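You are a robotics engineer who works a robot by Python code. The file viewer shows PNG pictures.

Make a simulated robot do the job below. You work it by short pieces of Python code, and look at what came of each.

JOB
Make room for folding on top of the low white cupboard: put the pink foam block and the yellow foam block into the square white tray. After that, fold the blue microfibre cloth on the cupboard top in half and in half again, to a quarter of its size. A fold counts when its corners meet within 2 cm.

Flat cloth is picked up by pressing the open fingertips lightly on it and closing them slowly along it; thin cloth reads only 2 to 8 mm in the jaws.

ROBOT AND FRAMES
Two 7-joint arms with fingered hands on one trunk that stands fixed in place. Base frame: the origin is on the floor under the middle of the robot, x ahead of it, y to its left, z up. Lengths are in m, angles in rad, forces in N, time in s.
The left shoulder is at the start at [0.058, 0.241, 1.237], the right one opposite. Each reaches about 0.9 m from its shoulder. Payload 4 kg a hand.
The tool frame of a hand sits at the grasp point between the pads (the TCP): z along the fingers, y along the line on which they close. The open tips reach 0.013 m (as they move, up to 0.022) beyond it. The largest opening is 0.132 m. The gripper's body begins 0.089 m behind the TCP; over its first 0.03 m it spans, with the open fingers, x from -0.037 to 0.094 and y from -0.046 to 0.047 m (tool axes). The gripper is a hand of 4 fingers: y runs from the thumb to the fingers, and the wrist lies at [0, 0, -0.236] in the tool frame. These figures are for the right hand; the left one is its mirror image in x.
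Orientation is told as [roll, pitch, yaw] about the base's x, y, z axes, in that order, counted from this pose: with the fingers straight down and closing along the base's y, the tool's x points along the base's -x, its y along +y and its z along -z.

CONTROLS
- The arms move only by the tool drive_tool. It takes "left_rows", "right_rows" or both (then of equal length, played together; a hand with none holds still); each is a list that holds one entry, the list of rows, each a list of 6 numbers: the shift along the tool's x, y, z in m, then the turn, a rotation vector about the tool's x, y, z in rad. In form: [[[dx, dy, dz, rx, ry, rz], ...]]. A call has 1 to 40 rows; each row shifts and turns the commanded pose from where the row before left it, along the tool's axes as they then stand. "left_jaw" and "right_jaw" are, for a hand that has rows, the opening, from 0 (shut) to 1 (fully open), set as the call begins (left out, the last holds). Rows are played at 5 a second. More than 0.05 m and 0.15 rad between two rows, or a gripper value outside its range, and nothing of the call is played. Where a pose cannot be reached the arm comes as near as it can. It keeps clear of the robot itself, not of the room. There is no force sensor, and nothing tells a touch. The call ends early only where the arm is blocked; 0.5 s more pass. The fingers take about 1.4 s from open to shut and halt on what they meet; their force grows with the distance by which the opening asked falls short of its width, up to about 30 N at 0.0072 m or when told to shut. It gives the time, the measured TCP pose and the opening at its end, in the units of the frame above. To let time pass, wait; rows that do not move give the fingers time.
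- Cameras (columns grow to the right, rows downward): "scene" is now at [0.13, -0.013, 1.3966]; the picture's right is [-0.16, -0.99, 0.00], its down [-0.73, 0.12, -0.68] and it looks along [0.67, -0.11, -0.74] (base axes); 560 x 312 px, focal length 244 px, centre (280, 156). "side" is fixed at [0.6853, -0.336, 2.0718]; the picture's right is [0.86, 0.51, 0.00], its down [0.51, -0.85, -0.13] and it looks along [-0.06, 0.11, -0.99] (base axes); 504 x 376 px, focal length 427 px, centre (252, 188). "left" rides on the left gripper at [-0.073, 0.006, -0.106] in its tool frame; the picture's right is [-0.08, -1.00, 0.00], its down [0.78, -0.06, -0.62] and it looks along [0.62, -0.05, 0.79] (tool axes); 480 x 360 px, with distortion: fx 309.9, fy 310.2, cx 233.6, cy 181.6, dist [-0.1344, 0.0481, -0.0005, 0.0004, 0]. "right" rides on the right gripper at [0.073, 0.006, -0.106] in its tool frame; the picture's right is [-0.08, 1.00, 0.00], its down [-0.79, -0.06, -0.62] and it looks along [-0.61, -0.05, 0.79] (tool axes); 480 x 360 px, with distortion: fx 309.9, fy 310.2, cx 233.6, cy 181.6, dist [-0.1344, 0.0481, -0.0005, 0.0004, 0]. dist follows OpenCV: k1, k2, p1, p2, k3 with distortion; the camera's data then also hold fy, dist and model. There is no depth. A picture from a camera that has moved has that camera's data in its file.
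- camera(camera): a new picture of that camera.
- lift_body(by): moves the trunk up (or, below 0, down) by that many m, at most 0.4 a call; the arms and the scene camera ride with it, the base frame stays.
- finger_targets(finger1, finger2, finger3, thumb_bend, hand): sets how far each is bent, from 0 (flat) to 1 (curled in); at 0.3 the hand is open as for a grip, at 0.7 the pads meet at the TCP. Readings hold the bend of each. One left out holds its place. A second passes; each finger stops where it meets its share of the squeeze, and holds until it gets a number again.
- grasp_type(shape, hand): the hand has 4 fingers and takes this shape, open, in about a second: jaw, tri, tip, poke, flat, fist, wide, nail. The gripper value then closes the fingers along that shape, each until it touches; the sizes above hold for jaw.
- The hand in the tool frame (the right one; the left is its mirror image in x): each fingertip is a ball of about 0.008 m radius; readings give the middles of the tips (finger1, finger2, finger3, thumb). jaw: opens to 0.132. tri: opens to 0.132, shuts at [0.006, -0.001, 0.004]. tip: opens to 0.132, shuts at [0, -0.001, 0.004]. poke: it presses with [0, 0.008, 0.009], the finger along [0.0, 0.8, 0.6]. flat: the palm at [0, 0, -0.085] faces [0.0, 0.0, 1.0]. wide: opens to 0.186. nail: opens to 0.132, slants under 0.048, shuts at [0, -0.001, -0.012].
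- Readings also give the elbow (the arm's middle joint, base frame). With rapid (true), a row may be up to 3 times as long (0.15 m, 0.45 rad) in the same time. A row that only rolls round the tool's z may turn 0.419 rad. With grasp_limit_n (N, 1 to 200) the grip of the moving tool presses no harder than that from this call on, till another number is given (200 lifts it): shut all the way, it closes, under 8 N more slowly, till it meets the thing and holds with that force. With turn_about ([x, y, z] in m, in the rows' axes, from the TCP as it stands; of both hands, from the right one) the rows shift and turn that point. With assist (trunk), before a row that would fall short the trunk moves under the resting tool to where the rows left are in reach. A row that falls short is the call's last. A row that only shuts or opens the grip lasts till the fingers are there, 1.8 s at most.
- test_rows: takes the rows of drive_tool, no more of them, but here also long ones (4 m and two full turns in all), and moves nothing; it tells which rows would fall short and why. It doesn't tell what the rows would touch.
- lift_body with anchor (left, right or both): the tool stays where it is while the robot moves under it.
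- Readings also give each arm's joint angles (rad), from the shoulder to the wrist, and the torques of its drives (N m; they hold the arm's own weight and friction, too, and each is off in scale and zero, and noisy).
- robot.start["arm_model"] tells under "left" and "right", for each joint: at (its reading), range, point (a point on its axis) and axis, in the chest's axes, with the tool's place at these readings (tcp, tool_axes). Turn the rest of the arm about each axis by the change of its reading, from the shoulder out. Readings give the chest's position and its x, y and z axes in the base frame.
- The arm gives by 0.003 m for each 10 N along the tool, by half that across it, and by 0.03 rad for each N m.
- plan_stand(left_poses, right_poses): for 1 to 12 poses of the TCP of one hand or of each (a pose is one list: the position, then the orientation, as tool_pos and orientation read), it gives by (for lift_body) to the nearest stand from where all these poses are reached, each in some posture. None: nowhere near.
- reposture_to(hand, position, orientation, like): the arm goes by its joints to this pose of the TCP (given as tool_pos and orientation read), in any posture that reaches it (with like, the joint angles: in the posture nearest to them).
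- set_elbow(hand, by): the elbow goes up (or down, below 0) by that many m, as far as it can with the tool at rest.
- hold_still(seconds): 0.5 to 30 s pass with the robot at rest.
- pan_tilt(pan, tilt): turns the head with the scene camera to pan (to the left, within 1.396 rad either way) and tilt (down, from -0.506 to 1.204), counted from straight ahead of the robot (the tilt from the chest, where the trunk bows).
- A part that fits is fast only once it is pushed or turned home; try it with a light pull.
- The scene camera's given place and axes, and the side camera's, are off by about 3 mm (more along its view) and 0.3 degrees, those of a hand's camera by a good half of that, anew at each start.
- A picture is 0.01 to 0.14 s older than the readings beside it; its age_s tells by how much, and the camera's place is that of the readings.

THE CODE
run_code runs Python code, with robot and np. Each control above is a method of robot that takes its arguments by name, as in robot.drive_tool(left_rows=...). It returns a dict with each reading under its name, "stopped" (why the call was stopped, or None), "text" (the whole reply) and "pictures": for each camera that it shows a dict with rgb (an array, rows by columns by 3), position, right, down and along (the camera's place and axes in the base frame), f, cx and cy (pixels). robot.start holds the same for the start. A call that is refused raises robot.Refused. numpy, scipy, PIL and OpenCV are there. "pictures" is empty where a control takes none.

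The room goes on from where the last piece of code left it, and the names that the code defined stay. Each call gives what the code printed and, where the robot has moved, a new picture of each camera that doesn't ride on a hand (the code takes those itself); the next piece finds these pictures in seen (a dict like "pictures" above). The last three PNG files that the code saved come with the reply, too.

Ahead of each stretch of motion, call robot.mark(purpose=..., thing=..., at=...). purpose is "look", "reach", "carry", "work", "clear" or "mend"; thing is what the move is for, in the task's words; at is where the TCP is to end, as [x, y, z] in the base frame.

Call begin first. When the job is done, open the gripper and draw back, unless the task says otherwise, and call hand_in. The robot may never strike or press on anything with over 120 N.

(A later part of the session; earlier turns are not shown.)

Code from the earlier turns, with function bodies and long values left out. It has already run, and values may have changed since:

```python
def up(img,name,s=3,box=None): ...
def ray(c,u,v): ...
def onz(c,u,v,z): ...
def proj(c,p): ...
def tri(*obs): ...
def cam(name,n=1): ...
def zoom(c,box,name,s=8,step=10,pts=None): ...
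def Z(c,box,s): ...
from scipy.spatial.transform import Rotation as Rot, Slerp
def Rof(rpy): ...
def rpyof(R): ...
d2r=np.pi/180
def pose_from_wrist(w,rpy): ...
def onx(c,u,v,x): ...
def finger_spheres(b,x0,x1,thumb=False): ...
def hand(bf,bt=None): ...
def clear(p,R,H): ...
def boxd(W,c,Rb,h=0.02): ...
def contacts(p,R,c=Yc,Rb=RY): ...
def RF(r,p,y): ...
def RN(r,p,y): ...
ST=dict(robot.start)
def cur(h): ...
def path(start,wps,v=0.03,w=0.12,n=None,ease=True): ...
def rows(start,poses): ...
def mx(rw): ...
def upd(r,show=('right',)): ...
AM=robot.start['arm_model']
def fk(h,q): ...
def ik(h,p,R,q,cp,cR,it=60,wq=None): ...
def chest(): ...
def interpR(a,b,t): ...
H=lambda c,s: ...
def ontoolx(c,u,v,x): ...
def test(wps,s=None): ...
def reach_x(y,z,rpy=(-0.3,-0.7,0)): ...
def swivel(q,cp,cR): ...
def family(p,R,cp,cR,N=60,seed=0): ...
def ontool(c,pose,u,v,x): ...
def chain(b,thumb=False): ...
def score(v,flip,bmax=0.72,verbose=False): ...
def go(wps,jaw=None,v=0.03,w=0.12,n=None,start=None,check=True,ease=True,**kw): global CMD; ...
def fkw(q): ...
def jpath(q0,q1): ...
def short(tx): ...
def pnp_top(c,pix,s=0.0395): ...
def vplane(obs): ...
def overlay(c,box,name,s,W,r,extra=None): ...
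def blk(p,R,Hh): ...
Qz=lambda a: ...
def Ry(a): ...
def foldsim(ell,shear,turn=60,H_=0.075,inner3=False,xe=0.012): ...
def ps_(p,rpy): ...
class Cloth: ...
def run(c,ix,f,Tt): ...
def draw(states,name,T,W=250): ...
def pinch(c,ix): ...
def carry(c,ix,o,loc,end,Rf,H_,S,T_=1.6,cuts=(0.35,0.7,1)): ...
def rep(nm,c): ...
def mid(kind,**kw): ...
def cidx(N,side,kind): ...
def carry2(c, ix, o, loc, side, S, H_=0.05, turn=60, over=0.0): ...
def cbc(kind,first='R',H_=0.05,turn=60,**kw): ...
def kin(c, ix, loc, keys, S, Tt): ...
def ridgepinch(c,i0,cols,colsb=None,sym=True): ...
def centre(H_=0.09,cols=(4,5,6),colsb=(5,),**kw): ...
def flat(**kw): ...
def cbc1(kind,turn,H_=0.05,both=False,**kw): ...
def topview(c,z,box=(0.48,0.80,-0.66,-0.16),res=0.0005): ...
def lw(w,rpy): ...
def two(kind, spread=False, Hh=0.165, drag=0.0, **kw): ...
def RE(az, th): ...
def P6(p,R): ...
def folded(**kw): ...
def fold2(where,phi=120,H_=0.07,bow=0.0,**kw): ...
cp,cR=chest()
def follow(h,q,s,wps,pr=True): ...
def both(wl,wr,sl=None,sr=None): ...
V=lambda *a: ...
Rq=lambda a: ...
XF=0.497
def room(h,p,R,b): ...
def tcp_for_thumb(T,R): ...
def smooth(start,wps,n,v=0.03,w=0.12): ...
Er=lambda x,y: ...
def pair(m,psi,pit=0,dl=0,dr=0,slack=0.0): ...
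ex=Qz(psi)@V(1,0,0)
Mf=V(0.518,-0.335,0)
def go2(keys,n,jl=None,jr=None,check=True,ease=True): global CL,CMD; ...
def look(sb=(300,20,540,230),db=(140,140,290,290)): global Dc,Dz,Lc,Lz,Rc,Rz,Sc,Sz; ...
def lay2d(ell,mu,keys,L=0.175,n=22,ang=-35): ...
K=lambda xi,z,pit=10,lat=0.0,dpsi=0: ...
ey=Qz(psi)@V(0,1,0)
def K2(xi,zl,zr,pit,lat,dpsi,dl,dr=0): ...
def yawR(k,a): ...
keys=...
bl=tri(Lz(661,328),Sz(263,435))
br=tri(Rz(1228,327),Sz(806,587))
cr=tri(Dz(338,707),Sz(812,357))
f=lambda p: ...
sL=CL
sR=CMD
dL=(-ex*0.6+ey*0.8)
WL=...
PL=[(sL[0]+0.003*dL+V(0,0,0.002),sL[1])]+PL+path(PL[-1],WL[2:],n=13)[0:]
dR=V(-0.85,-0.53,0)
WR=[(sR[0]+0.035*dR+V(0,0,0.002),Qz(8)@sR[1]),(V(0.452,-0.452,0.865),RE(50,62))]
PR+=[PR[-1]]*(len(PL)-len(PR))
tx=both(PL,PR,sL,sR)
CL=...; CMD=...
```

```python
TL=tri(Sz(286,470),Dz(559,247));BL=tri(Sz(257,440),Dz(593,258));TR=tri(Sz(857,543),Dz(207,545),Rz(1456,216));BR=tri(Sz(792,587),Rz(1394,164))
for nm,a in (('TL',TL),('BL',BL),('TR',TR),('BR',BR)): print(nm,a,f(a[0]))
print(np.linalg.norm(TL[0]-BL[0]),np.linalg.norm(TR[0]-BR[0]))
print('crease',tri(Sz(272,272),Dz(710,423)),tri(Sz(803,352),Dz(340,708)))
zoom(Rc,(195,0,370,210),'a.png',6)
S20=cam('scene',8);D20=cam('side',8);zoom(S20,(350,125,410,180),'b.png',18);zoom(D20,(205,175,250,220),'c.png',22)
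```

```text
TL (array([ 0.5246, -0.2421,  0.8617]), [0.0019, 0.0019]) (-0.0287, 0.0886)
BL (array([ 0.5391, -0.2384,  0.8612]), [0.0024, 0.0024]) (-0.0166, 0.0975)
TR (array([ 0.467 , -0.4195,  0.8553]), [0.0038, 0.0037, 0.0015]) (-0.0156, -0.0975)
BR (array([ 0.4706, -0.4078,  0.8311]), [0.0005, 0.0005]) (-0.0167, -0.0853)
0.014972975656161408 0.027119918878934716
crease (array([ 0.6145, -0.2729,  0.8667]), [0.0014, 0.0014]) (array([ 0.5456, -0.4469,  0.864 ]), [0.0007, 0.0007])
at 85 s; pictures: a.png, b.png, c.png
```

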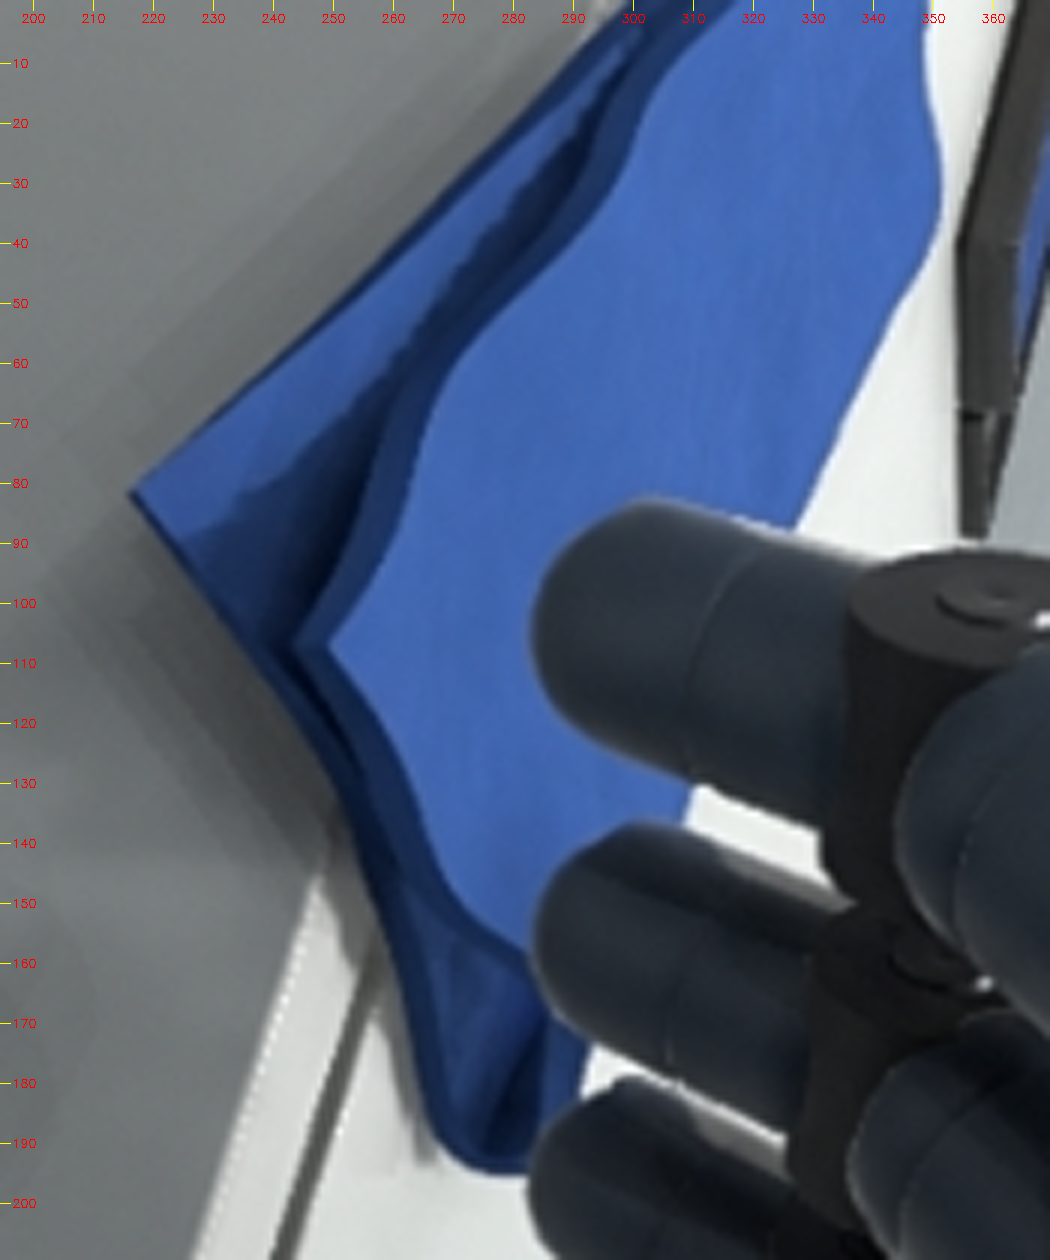

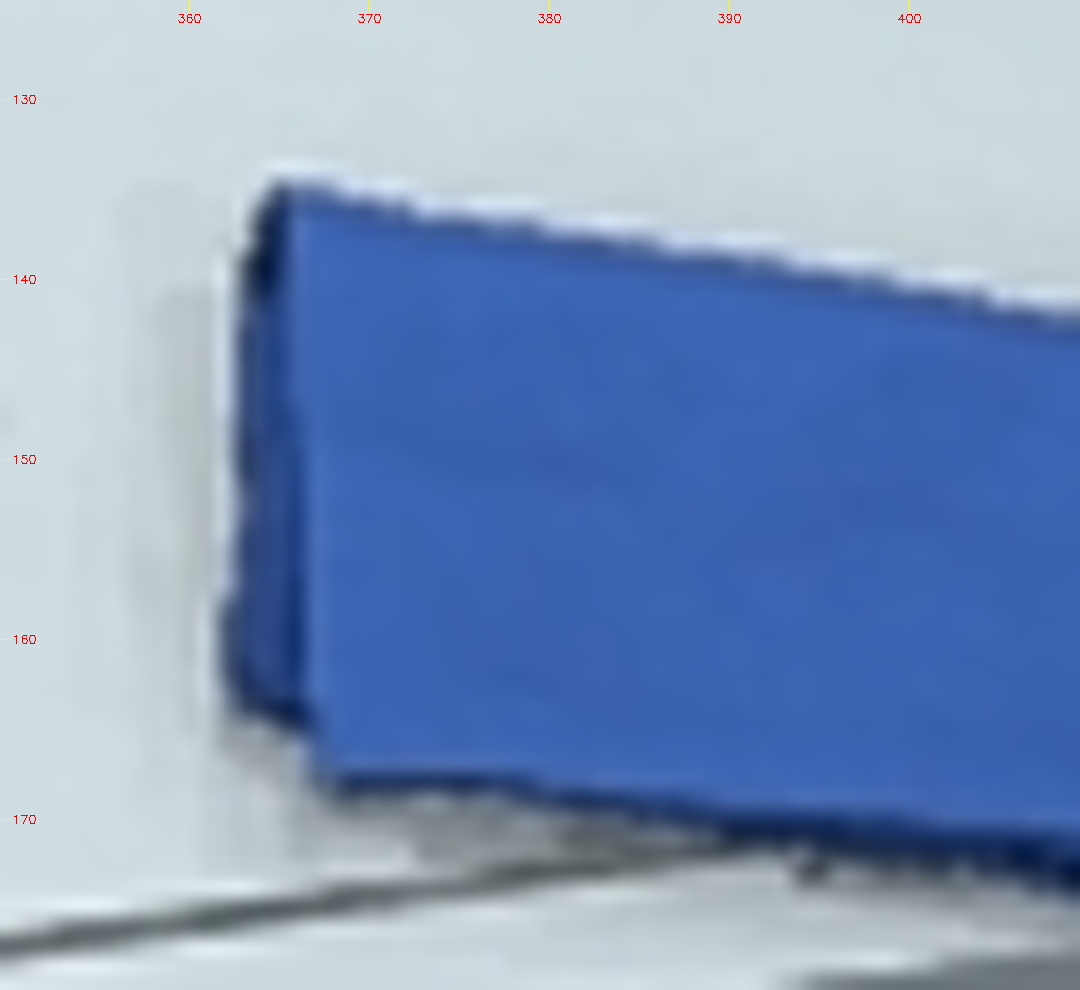

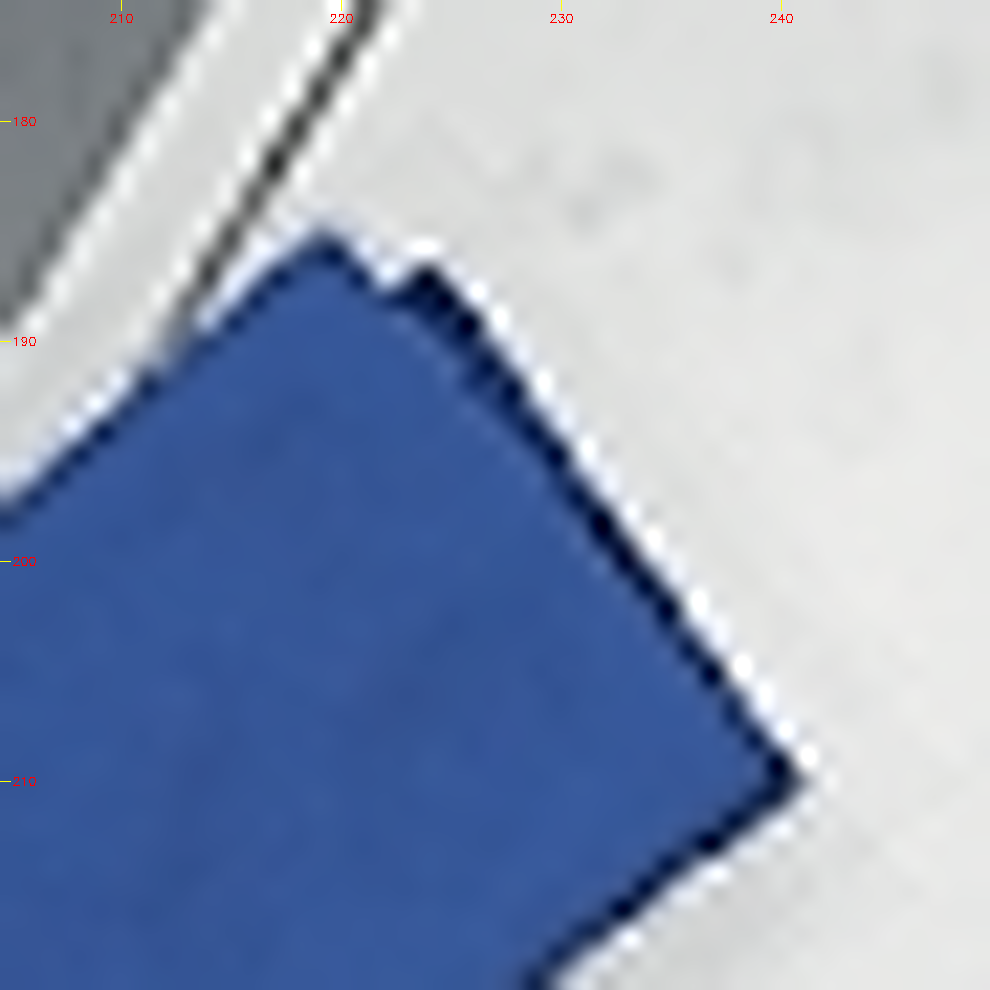

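```python
look((320,90,560,250),(140,150,270,280))
print(CMD, CL)
```

```text
(array([ 0.452, -0.452,  0.865]), array([[-7.66044443e-01,  3.01770504e-01,  5.67547773e-01],
       [ 6.42787610e-01,  3.59636082e-01,  6.76377097e-01],
       [ 5.55111512e-17,  8.82947593e-01, -4.69471563e-01]])) (array([0.48, 0.12, 0.98]), array([[ 1.73648178e-01,  9.51251243e-01,  2.54887002e-01],
       [ 9.84807753e-01, -1.67731259e-01, -4.49434555e-02],
       [-5.55111512e-17,  2.58819045e-01, -9.65925826e-01]]))
at 85 s; pictures: a.png, b.png, c.png
```

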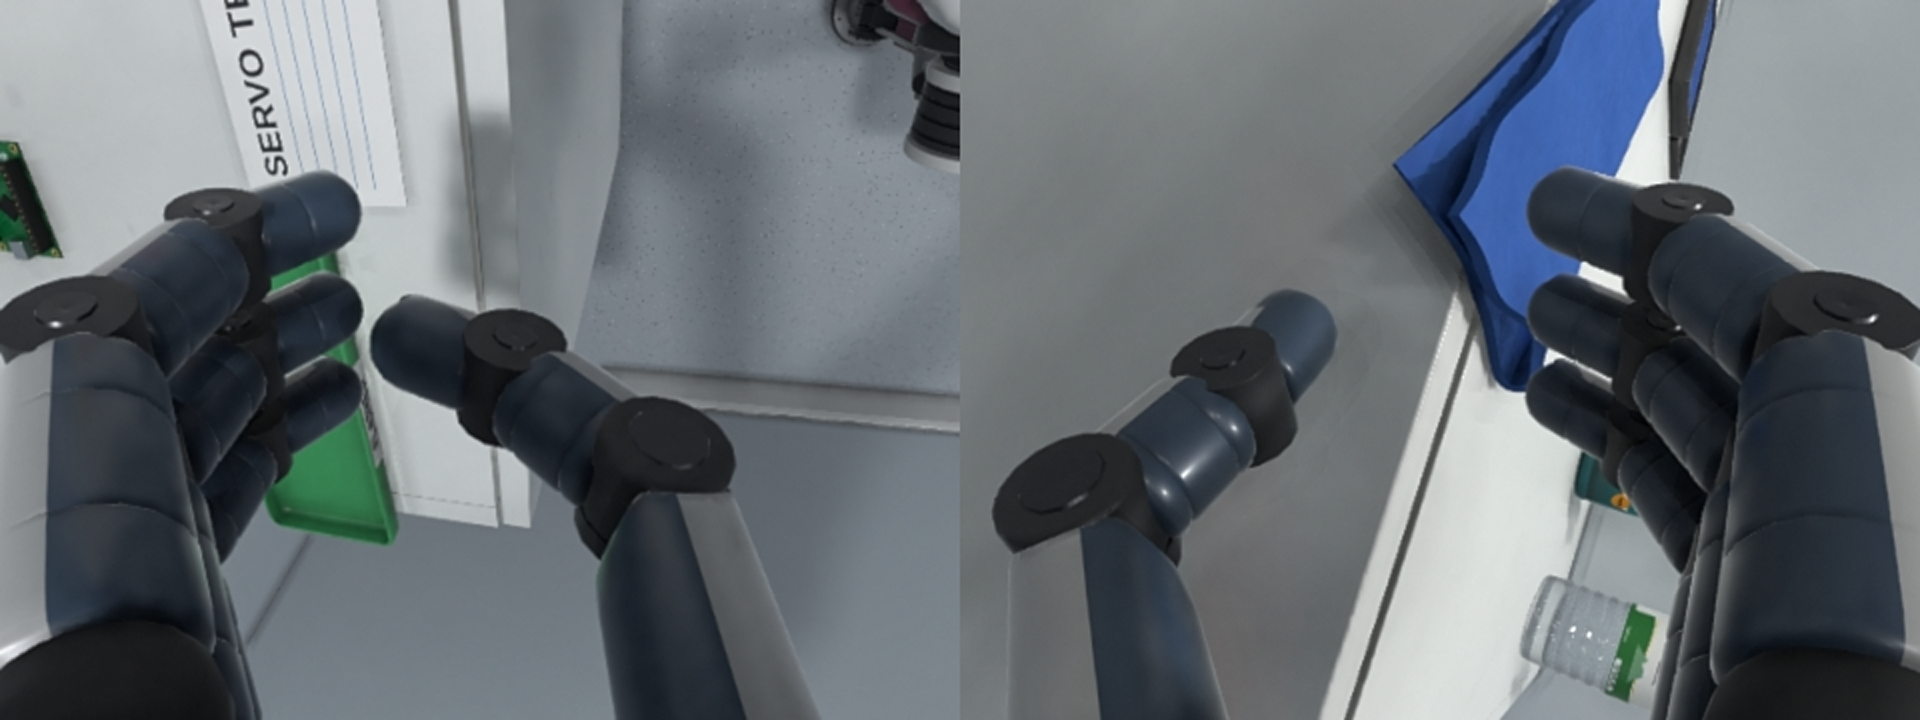

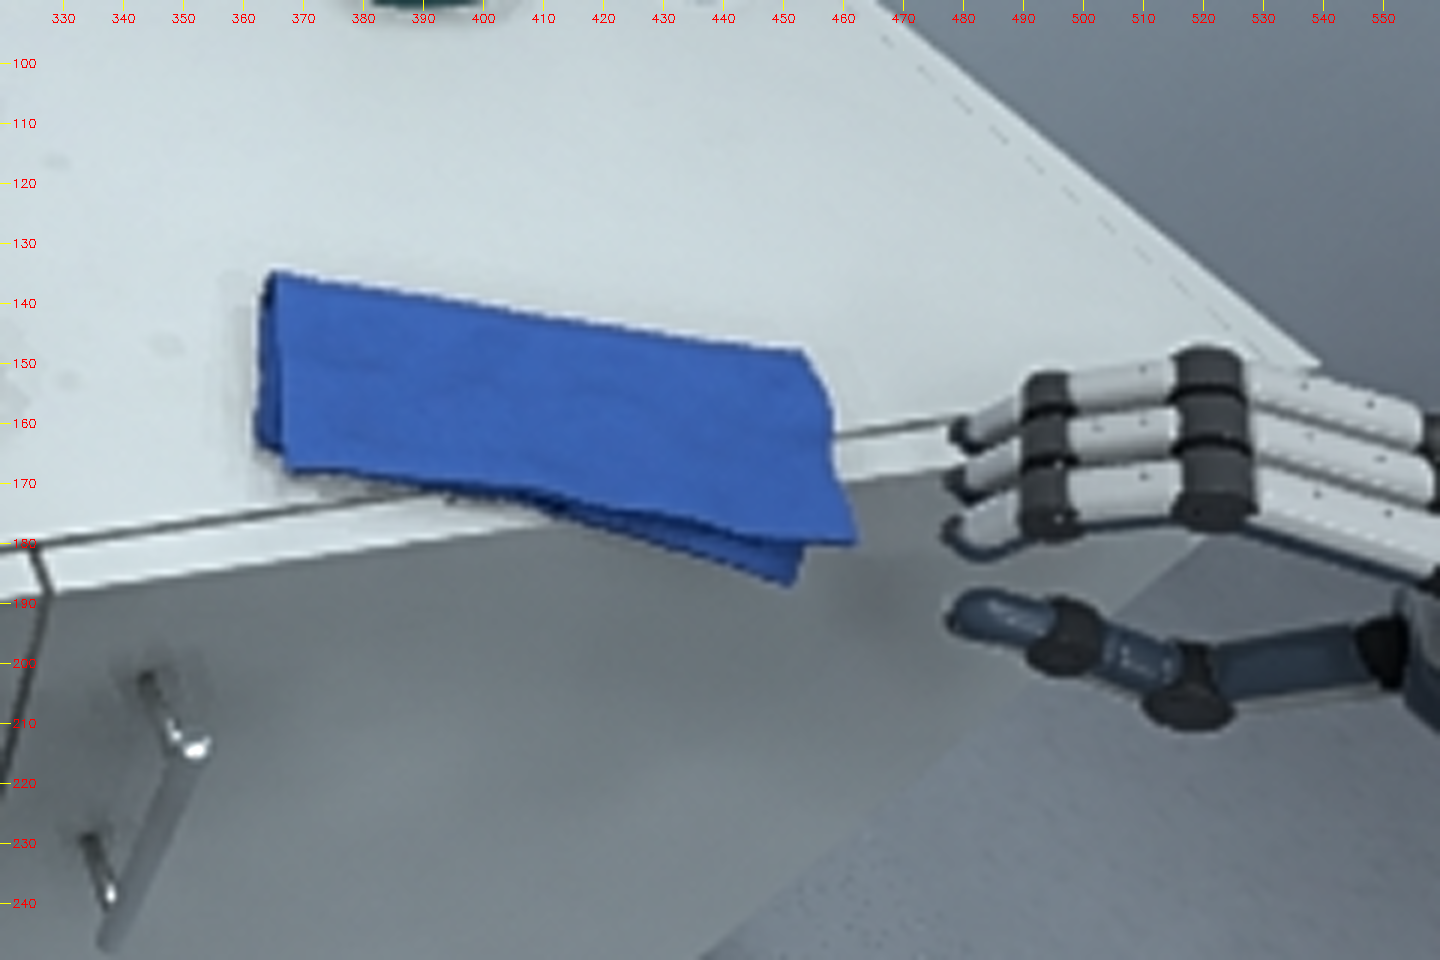

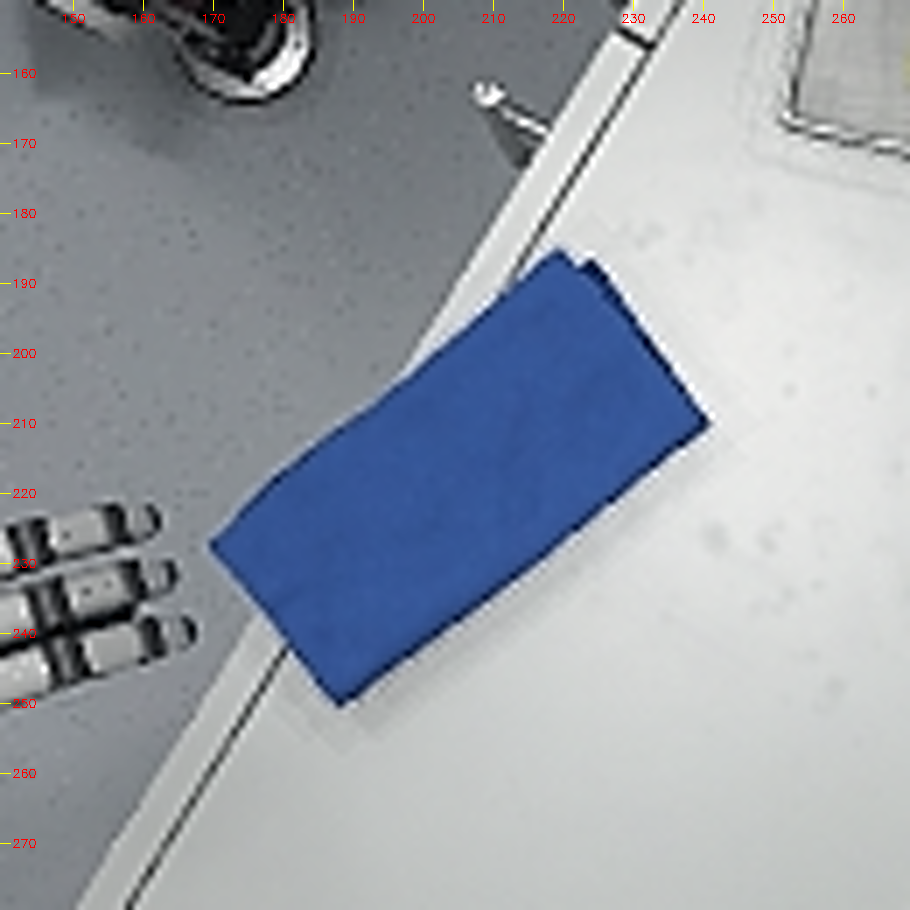

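```python
print(Mf,ex,ey,XF)
EX=np.r_[ex[:2],0]; EY=np.r_[ey[:2],0]; EZ=V(0,0,1)
def PF(xi,lat,z): return V(Mf[0],Mf[1],0)+EX*xi+EY*lat+EZ*z
def Rx_(deg): return Rot.from_rotvec(-EX*deg*d2r).as_matrix()   # page turn to the left
print((Rx_(62)@RE(68,62))[:,2], (Rx_(107)@RE(68,62))[:,2])
for az in (35,45,55,68):
  for th in (50,62):
    R0=RE(az,th)
    wp=[(PF(-0.002,-0.078,0.860),R0)]
    for a,lat,z in [(30,-0.06,0.905),(60,-0.01,0.928),(80,0.04,0.915),(90,0.073,0.89),(100,0.073,0.89),(110,0.073,0.89),(120,0.073,0.89),(135,0.073,0.89)]:
        wp.append((PF(-0.003,lat,z),Rx_(a)@R0))
    print(az,th,test(wp,CMD)[:330].replace('\n',' | '))
```

```text
[ 0.518 -0.335  0.   ] [ 0.92718385 -0.37460659  0.        ] [0.37460659 0.92718385 0.        ] 0.497
[-6.84948025e-17  2.11821817e-17 -1.00000000e+00] [-0.26488686 -0.65561799 -0.70710678]
35 50 every row is in reach | right fingertips at the last pose, as now bent (base frame): [[0.534, -0.272, 0.855], [0.555, -0.271, 0.863], [0.577, -0.27, 0.872], [0.533, -0.27, 0.916]]
35 62 every row is in reach | right fingertips at the last pose, as now bent (base frame): [[0.534, -0.266, 0.855], [0.555, -0.265, 0.863], [0.577, -0.264, 0.872], [0.534, -0.275, 0.914]]
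45 50 every row is in reach | right fingertips at the last pose, as now bent (base frame): [[0.529, -0.268, 0.856], [0.552, -0.271, 0.862], [0.574, -0.273, 0.868], [0.536, -0.27, 0.916]]
45 62 every row is in reach | right fingertips at the last pose, as now bent (base frame): [[0.53, -0.263, 0.856], [0.552, -0.265, 0.861], [0.574, -0.267, 0.868], [0.536, -0.275, 0.915]]
55 50 every row is in reach | right fingertips at the last pose, as now bent (base frame): [[0.526, -0.265, 0.858], [0.548, -0.27, 0.861], [0.57, -0.275, 0.865], [0.538, -0.27, 0.917]]
55 62 every row is in reach | right fingertips at the last pose, as now bent (base frame): [[0.527, -0.259, 0.858], [0.549, -0.264, 0.861], [0.572, -0.269, 0.865], [0.537, -0.276, 0.915]]
68 50 every row is in reach | right fingertips at the last pose, as now bent (base frame): [[0.522, -0.26, 0.861], [0.543, -0.268, 0.86], [0.565, -0.277, 0.86], [0.542, -0.271, 0.917]]
68 62 every row is in reach | right fingertips at the last pose, as now bent (base frame): [[0.524, -0.255, 0.861], [0.546, -0.263, 0.861], [0.567, -0.272, 0.861], [0.54, -0.276, 0.916]]
at 85 s; pictures: scene, side
```

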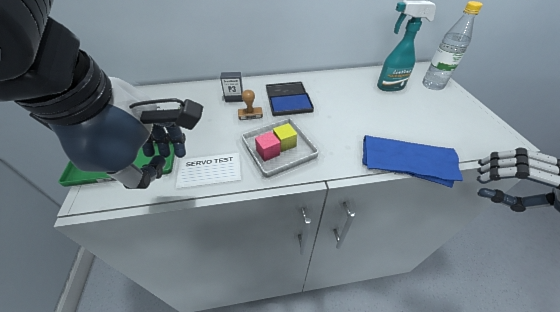

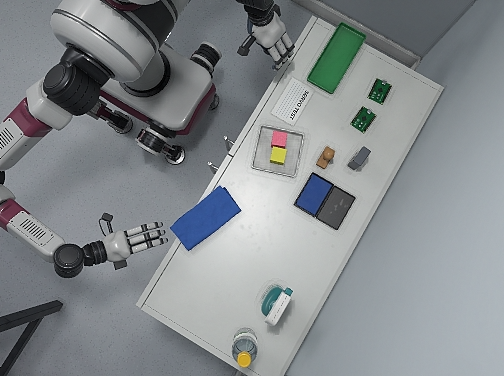

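```python
print(np.array(AM['right']['range']).round(2).T)
print(cp,cR.round(3))
for az,th in ((55,62),(68,62),(60,50)):
    R0=RE(az,th)
    wp=[(PF(-0.002,-0.078,0.860),R0)]
    for a,lat,z in [(30,-0.06,0.905),(60,-0.01,0.928),(85,0.04,0.915),(100,0.073,0.89),(110,0.073,0.89),(120,0.073,0.89)]:
        wp.append((PF(-0.003,lat,z),Rx_(a)@R0))
    print(az,th); follow('right',ST['right_joint angles'],CMD,wp)
    print([np.round(room('right',p,R,0.69),3) for p,R in wp])
print(ST['right_bend'],ST['right_finger_gap'])
print(hand(0.69).round(3))
```

```text
[[-1.15 -0.4  -2.57  0.03 -2.86 -2.01 -3.  ]
 [ 2.97  2.57  2.57  2.51  2.86  2.01  3.  ]]
[ 1.1980e-01 -3.0000e-04  1.0893e+00] [[ 0.938  0.     0.347]
 [ 0.     1.     0.   ]
 [-0.347  0.     0.938]]
55 62
  right [ 0.487 -0.407  0.86 ] [ 2.47  1.98  0.88  1.95 -0.8  -0.94 -1.31] 0.0 [ 0.05 -0.57  1.01]
  right [ 0.493 -0.39   0.905] [ 2.31  1.77  1.3   2.18 -1.34 -1.17 -0.63] 0.0 [ 0.1  -0.58  1.06]
  right [ 0.511 -0.343  0.928] [ 2.34  1.3   1.37  2.22 -1.55 -1.58 -0.16] 0.0 [ 0.25 -0.56  1.13]
  right [ 0.53  -0.297  0.915] [ 2.29  0.83  1.27  2.08 -1.57 -1.84  0.06] 0.0 [ 0.38 -0.47  1.17]
  right [ 0.543 -0.266  0.89 ] [ 2.21  0.55  1.18  1.9  -1.56 -1.96  0.12] 0.0 [ 0.44 -0.4   1.16]
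  right [ 0.543 -0.266  0.89 ] [ 2.23  0.42  1.07  1.82 -1.51 -2.01  0.11] 0.0001 [ 0.45 -0.36  1.17]
  right [ 0.543 -0.266  0.89 ] [ 2.27  0.27  0.9   1.73 -1.43 -2.01  0.08] 0.0001 [ 0.46 -0.31  1.18]
[array([0.003, 0.185, 0.255]), array([0.032, 0.184, 0.232]), array([0.056, 0.159, 0.171]), array([0.039, 0.12 , 0.099]), array([0.012, 0.092, 0.047]), array([0.007, 0.088, 0.027]), array([0.002, 0.084, 0.007])]
68 62
  right [ 0.487 -0.407  0.86 ] [ 2.55  1.83  0.77  1.78 -0.66 -1.14 -1.51] 0.0 [ 0.1  -0.58  1.03]
  right [ 0.493 -0.39   0.905] [ 2.49  1.67  1.12  2.01 -1.16 -1.32 -0.86] 0.0 [ 0.14 -0.59  1.07]
  right [ 0.511 -0.343  0.928] [ 2.51  1.22  1.14  2.05 -1.33 -1.56 -0.4 ] 0.0 [ 0.26 -0.55  1.15]
  right [ 0.53  -0.297  0.915] [ 2.43  0.77  1.06  1.91 -1.33 -1.73 -0.16] 0.0 [ 0.38 -0.46  1.2 ]
  right [ 0.543 -0.266  0.89 ] [ 2.33  0.49  1.01  1.74 -1.32 -1.83 -0.09] 0.0 [ 0.43 -0.38  1.19]
  right [ 0.543 -0.266  0.89 ] [ 2.29  0.38  0.95  1.66 -1.31 -1.93 -0.09] 0.0 [ 0.45 -0.34  1.18]
  right [ 0.543 -0.266  0.89 ] [ 2.27  0.26  0.87  1.57 -1.28 -2.01 -0.1 ] 0.0001 [ 0.46 -0.31  1.18]
[array([0.002, 0.188, 0.26 ]), array([0.032, 0.187, 0.237]), array([0.06 , 0.163, 0.174]), array([0.044, 0.124, 0.1  ]), array([0.017, 0.094, 0.047]), array([0.012, 0.091, 0.026]), array([0.007, 0.087, 0.007])]
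60 50
  right [ 0.487 -0.407  0.86 ] [ 2.36  1.86  1.03  1.96 -0.95 -1.03 -1.16] 0.0 [ 0.08 -0.58  1.04]
  right [ 0.493 -0.39   0.905] [ 2.35  1.62  1.3   2.14 -1.38 -1.37 -0.55] 0.0 [ 0.15 -0.59  1.08]
  right [ 0.511 -0.343  0.928] [ 2.37  1.13  1.29  2.12 -1.49 -1.73 -0.15] 0.0 [ 0.3  -0.54  1.15]
  right [ 0.53  -0.297  0.915] [ 2.3   0.68  1.18  1.93 -1.48 -1.94  0.03] 0.0 [ 0.41 -0.43  1.17]
  right [ 0.543 -0.266  0.89 ] [ 2.24  0.39  1.03  1.73 -1.43 -2.01  0.05] 0.0001 [ 0.45 -0.35  1.17]
  right [ 0.543 -0.266  0.89 ] [ 2.27  0.24  0.86  1.64 -1.35 -2.01  0.02] 0.0001 [ 0.46 -0.3   1.18]
  right [ 0.543 -0.266  0.89 ] [ 2.28  0.08  0.69  1.55 -1.26 -2.01 -0.04] 0.0001 [ 0.47 -0.25  1.18]
[array([0.001, 0.185, 0.255]), array([0.034, 0.184, 0.228]), array([0.056, 0.156, 0.161]), array([0.039, 0.117, 0.093]), array([0.008, 0.089, 0.022]), array([0.003, 0.085, 0.002]), array([-0.007,  0.08 , -0.035])]
[0.58, 0.58, 0.58, 0.58] 0.0404
[[ 0.025  0.031 -0.088  0.01 ]
 [ 0.025  0.035 -0.077  0.01 ]
 [ 0.025  0.039 -0.066  0.01 ]
 [ 0.024  0.044 -0.055  0.01 ]
 [ 0.024  0.048 -0.044  0.01 ]
 [ 0.024  0.042 -0.033  0.01 ]
 [ 0.024  0.036 -0.022  0.01 ]
 [ 0.023  0.029 -0.011  0.009]
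 [ 0.023  0.02  -0.003  0.009]
 [ 0.023  0.01   0.005  0.008]
 [ 0.     0.031 -0.088  0.01 ]
 [ 0.     0.035 -0.077  0.01 ]
 [ 0.     0.039 -0.066  0.01 ]
 [ 0.     0.044 -0.055  0.01 ]
 [ 0.     0.048 -0.044  0.01 ]
 [ 0.     0.042 -0.033  0.01 ]
 [ 0.     0.036 -0.022  0.01 ]
 [ 0.     0.029 -0.011  0.009]
 [ 0.     0.02  -0.003  0.009]
 [ 0.     0.01   0.005  0.008]
 [-0.025  0.031 -0.088  0.01 ]
 [-0.025  0.035 -0.077  0.01 ]
 [-0.025  0.039 -0.066  0.01 ]
 [-0.024  0.044 -0.055  0.01 ]
 [-0.024  0.048 -0.044  0.01 ]
 [-0.024  0.042 -0.033  0.01 ]
 [-0.024  0.036 -0.022  0.01 ]
 [-0.023  0.029 -0.011  0.009]
 [-0.023  0.02  -0.003  0.009]
 [-0.023  0.01   0.005  0.008]
 [ 0.    -0.032 -0.088  0.01 ]
 [ 0.    -0.037 -0.077  0.01 ]
 [ 0.    -0.041 -0.066  0.01 ]
 [ 0.    -0.045 -0.055  0.01 ]
 [ 0.    -0.049 -0.044  0.01 ]
 [ 0.    -0.043 -0.033  0.01 ]
 [ 0.    -0.037 -0.022  0.01 ]
 [ 0.    -0.031 -0.011  0.009]
 [ 0.    -0.021 -0.003  0.009]
 [ 0.    -0.011  0.005  0.008]
 [-0.022 -0.029 -0.102  0.018]
 [-0.022 -0.029 -0.122  0.018]
 [-0.022  0.    -0.102  0.018]
 [-0.022  0.    -0.122  0.018]
 [-0.022  0.029 -0.102  0.018]
 [-0.022  0.029 -0.122  0.018]
 [ 0.    -0.029 -0.102  0.018]
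 [ 0.    -0.029 -0.122  0.018]
 [ 0.     0.    -0.102  0.018]
 [ 0.     0.    -0.122  0.018]
 [ 0.     0.029 -0.102  0.018]
 [ 0.     0.029 -0.122  0.018]
 [ 0.022 -0.029 -0.102  0.018]
 [ 0.022 -0.029 -0.122  0.018]
 [ 0.022  0.    -0.102  0.018]
 [ 0.022  0.    -0.122  0.018]
 [ 0.022  0.029 -0.102  0.018]
 [ 0.022  0.029 -0.122  0.018]
 [ 0.     0.    -0.15   0.036]
 [ 0.     0.    -0.17   0.036]
 [ 0.     0.    -0.19   0.036]
 [ 0.     0.    -0.236  0.052]
 [-0.04   0.    -0.13   0.01 ]
 [-0.038  0.    -0.105  0.009]
 [ 0.05   0.006 -0.115  0.012]
 [ 0.078  0.006 -0.112  0.019]]
at 85 s; pictures: none, as the robot has not moved
```

```python
R0=RE(63,62)
G=V(0.4865,-0.4055,0.864)
wp=[(V(0.478,-0.436,0.864),RE(58,62)),(G,R0)]
print([np.round(room('right',p,R,0.55),4) for p,R in wp], f(G))
robot.mark(purpose='reach',thing='blue microfibre cloth',at=[float(a) for a in G])
r=go(wp,jaw=0.38,v=0.014,w=0.06,start=cur('right'))
print([l for l in r['text'].split('\n') if 'tip' in l])
look((380,110,560,230),(140,170,250,280))
```

```text
[array([0.0172, 0.2129, 0.2769]), array([0.0078, 0.1861, 0.2476])] (-0.0028, -0.0772)
t 86.6 stopped None
right [0.486, -0.4077, 0.8639] [ 62.   -0.3 -26.7] gap 0.0499 bend [0.55, 0.55, 0.55, 0.55] 
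  q [2.524, 1.894, 0.826, 1.845, -0.719, -1.077, -1.429] elbow [0.0759, -0.5744, 1.0177] 
  tq [3.97, -8.92, 6.22, 0.48, 0.89, 0.24, -0.13]
rows (7, np.float64(0.012), np.float64(0.054)) err [-0.0005 -0.0022 -0.0001] [-0.1 -0.3  0.3] ["right joints allow a turn about the tool's z of: [4.712, -1.745]"]
['left_fingertips: [[-0.0229, 0.0312, 0.0047], [0.0005, 0.0309, 0.0064], [0.0233, 0.031, 0.0044], [0.0, 0.0092, -0.005]]', 'right_fingertips: [[0.0226, 0.0331, 0.0045], [0.0002, 0.0318, 0.0044], [-0.0228, 0.0316, 0.0048], [-0.0001, -0.0344, 0.0031]]']
at 87 s; pictures: scene, side, a.png, b.png, c.png
```

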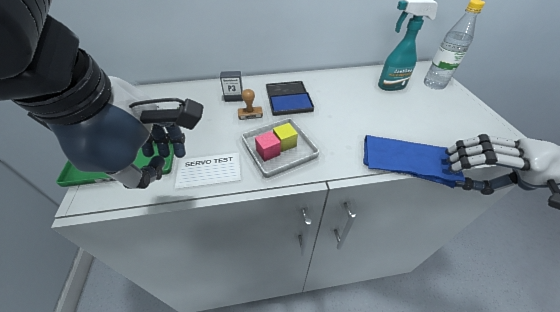

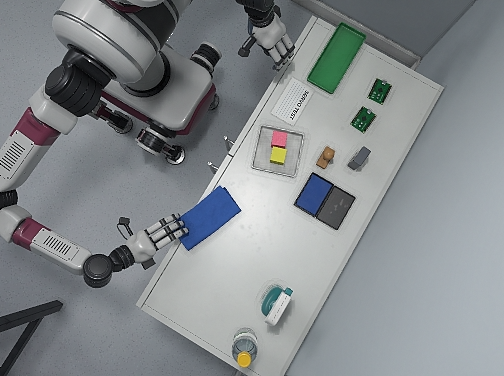

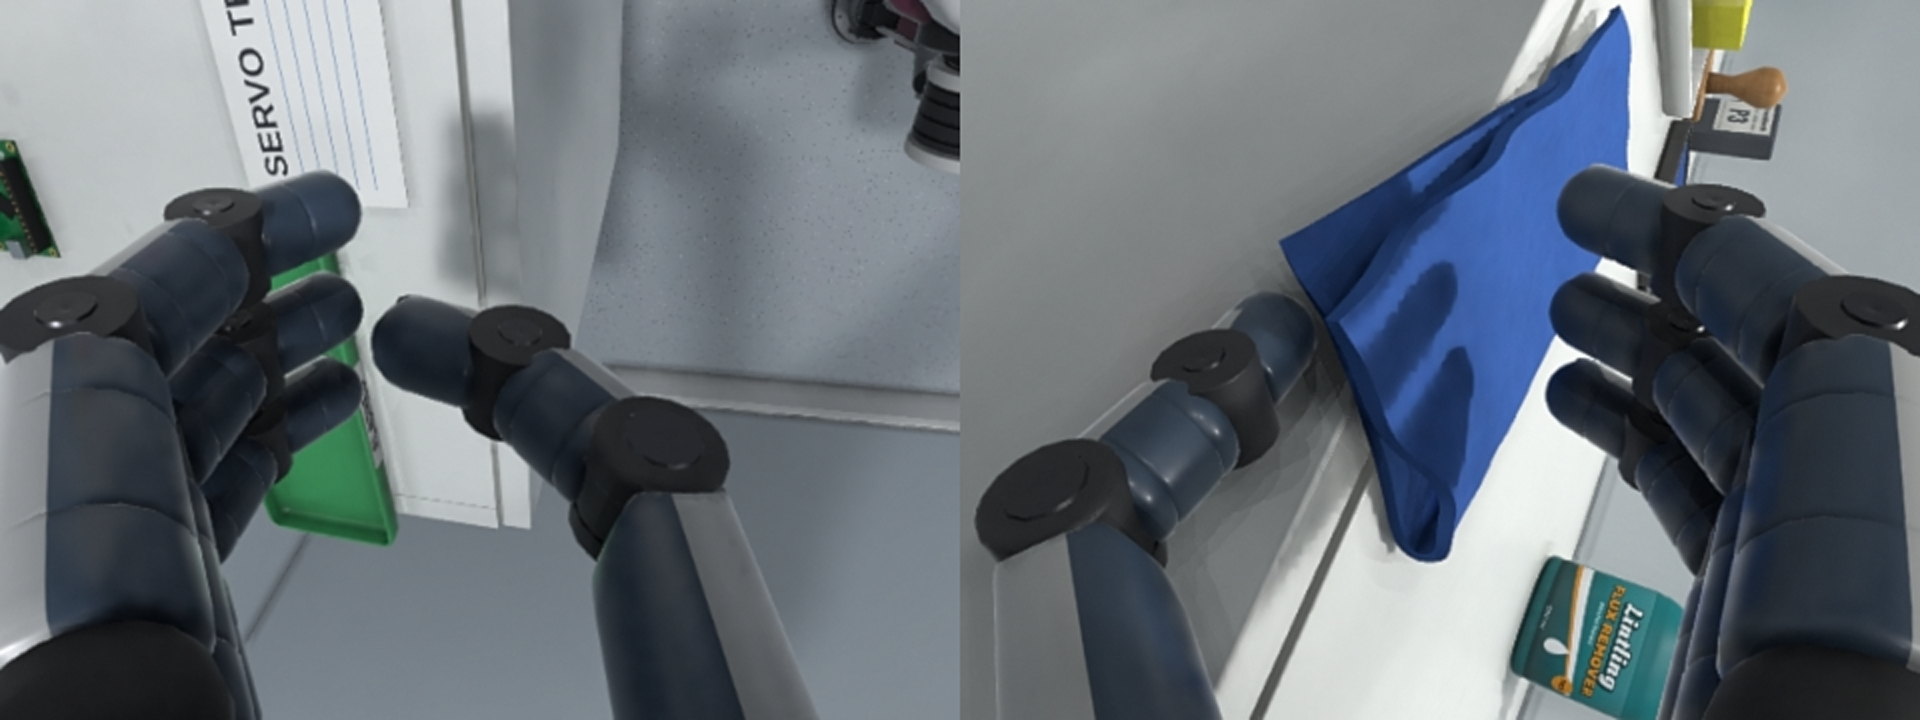

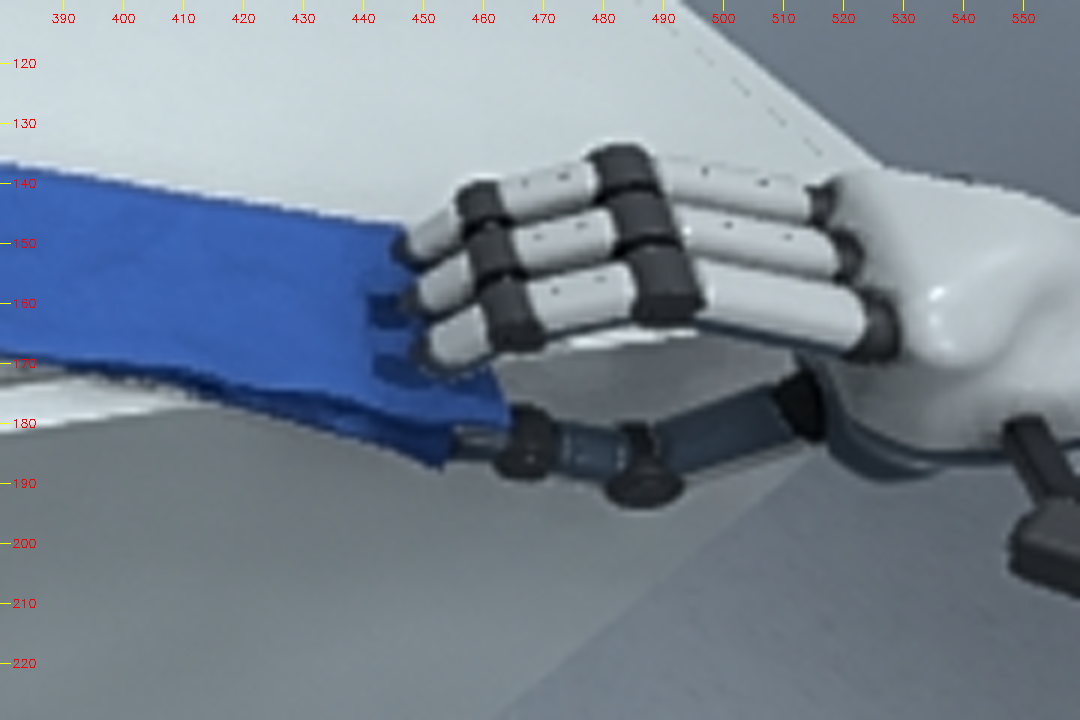

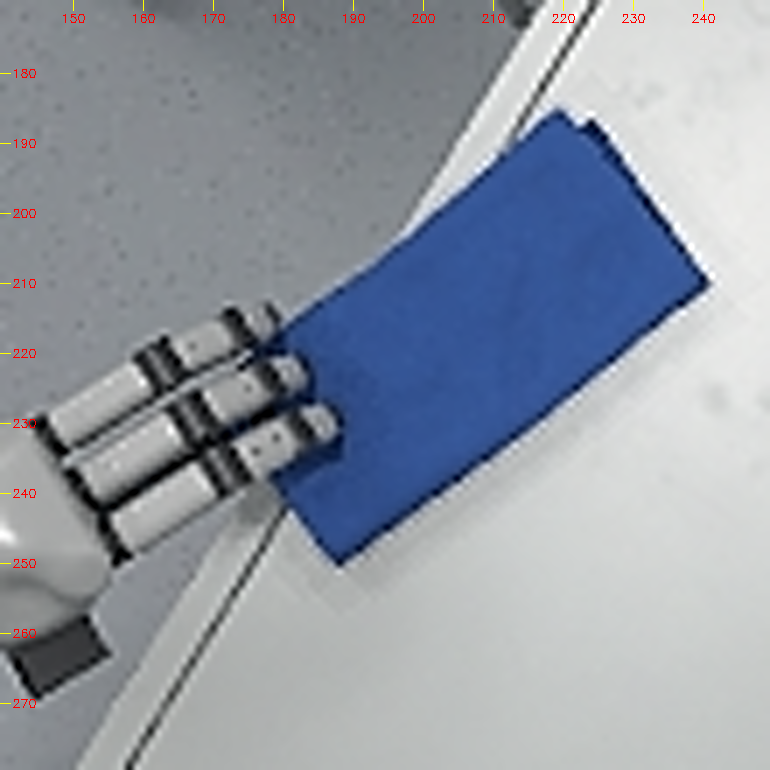

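```python
import copy
p1,R1=cur('right')
def campose(c,pa,Ra,pb,Rb):
    d=dict(c);T=Rb@Ra.T
    d['position']=pb+T@(np.array(c['position'])-pa)
    for k in ('right','down','along'): d[k]=T@np.array(c[k])
    return d
Rprev=campose(Rc,p1,R1,V(0.4515,-0.451,0.863),RE(50,62))
Rp=lambda x,y:H(Rprev,2)(x-960,y)
for nm,a,b,s in (('TR',(1328,318),(1453,215),(463,180.3)),('BR',(1281,241),(1394,163),(453,187.5))):
    p,e=tri(Rz(*a),Rp(*b));print(nm,p,e,f(p))
    p,e=tri(Rz(*a),(Sc,)+s);print(nm,p,e,f(p))
p,e=tri(Rz(1430,560),Rp(1512,390));print('CR',p,e,f(p))
for z in (0.85,0.855):
    print(z,[onz(*Rz(*a),z).round(4) for a in ((1217,700),(1300,510),(1262,718),(1350,497))])
zoom(Rc,(130,80,290,300),'a.png',5)
```

```text
TR [ 0.4747 -0.416   0.8489] [0.0001, 0.0001] (-0.0098, -0.0913)
TR [ 0.4722 -0.4177  0.8519] [0.001, 0.001] (-0.0115, -0.0938)
BR [ 0.48   -0.3991  0.8226] [0.0012, 0.0012] (-0.0112, -0.0737)
BR [ 0.4696 -0.4046  0.834 ] [0.0011, 0.0011] (-0.0188, -0.0827)
CR [ 0.5693 -0.4454  0.8529] [0.0032, 0.0032] (0.0889, -0.0831)
0.85 [array([ 0.4975, -0.4921,  0.85  ]), array([ 0.4953, -0.4513,  0.85  ]), array([ 0.5193, -0.4968,  0.85  ]), array([ 0.5137, -0.4431,  0.85  ])]
0.855 [array([ 0.489 , -0.4895,  0.855 ]), array([ 0.4869, -0.4516,  0.855 ]), array([ 0.5092, -0.4938,  0.855 ]), array([ 0.5039, -0.444 ,  0.855 ])]
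at 87 s; pictures: a.png
```

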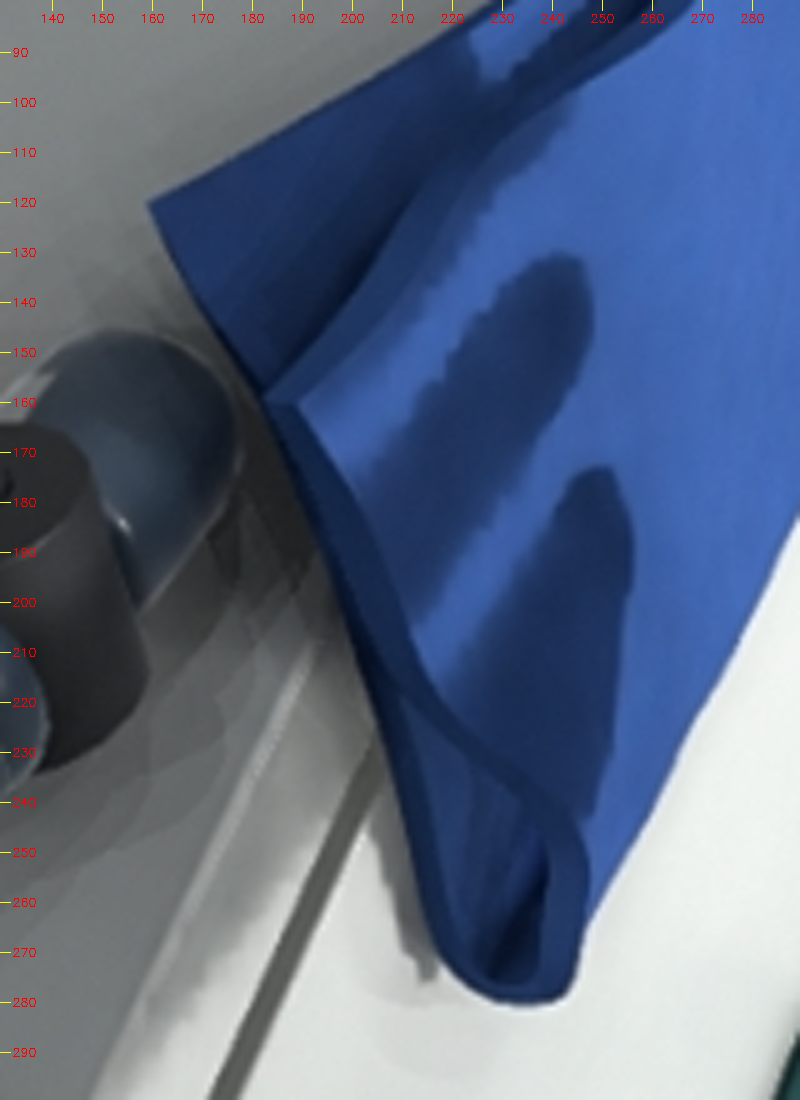

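```python
G=V(0.4885,-0.402,0.866)
robot.mark(purpose='reach',thing='blue microfibre cloth',at=[float(a) for a in G])
wp=[(V(0.4895,-0.4035,0.860),R0),(V(0.490,-0.396,0.860),R0)]
print([np.round(room('right',p,R,0.55),4) for p,R in wp+[(G,R0)]],room('right',G,R0,0.69))
r=go(wp,n=3,start=cur('right'),ease=False)
look((380,110,560,230),(140,170,250,280))
zoom(Rc,(110,80,330,300),'a.png',5)
```

```text
[array([0.0048, 0.1829, 0.2443]), array([0.0043, 0.1762, 0.2373]), array([0.0058, 0.184 , 0.2437])] (np.float64(0.000872213173210519), np.float64(0.18461745947518193), np.float64(0.2537363564454506))
t 87.5 stopped None
right [0.4924, -0.3949, 0.8597] [ 61.8   0.3 -27.3] gap 0.0499 bend [0.55, 0.55, 0.55, 0.55] 
  q [2.519, 1.876, 0.803, 1.874, -0.721, -1.025, -1.41] elbow [0.083, -0.5701, 1.0185] 
  tq [3.57, -7.48, 6.91, 0.81, 0.72, 0.19, -0.02]
rows (3, np.float64(0.005), np.float64(0.005)) err [ 0.0024  0.0011 -0.0003] [-0.   0.4 -0.3] ["right joints allow a turn about the tool's z of: [4.712, -1.745]"]
at 88 s; pictures: scene, side, b.png, c.png, a.png
```

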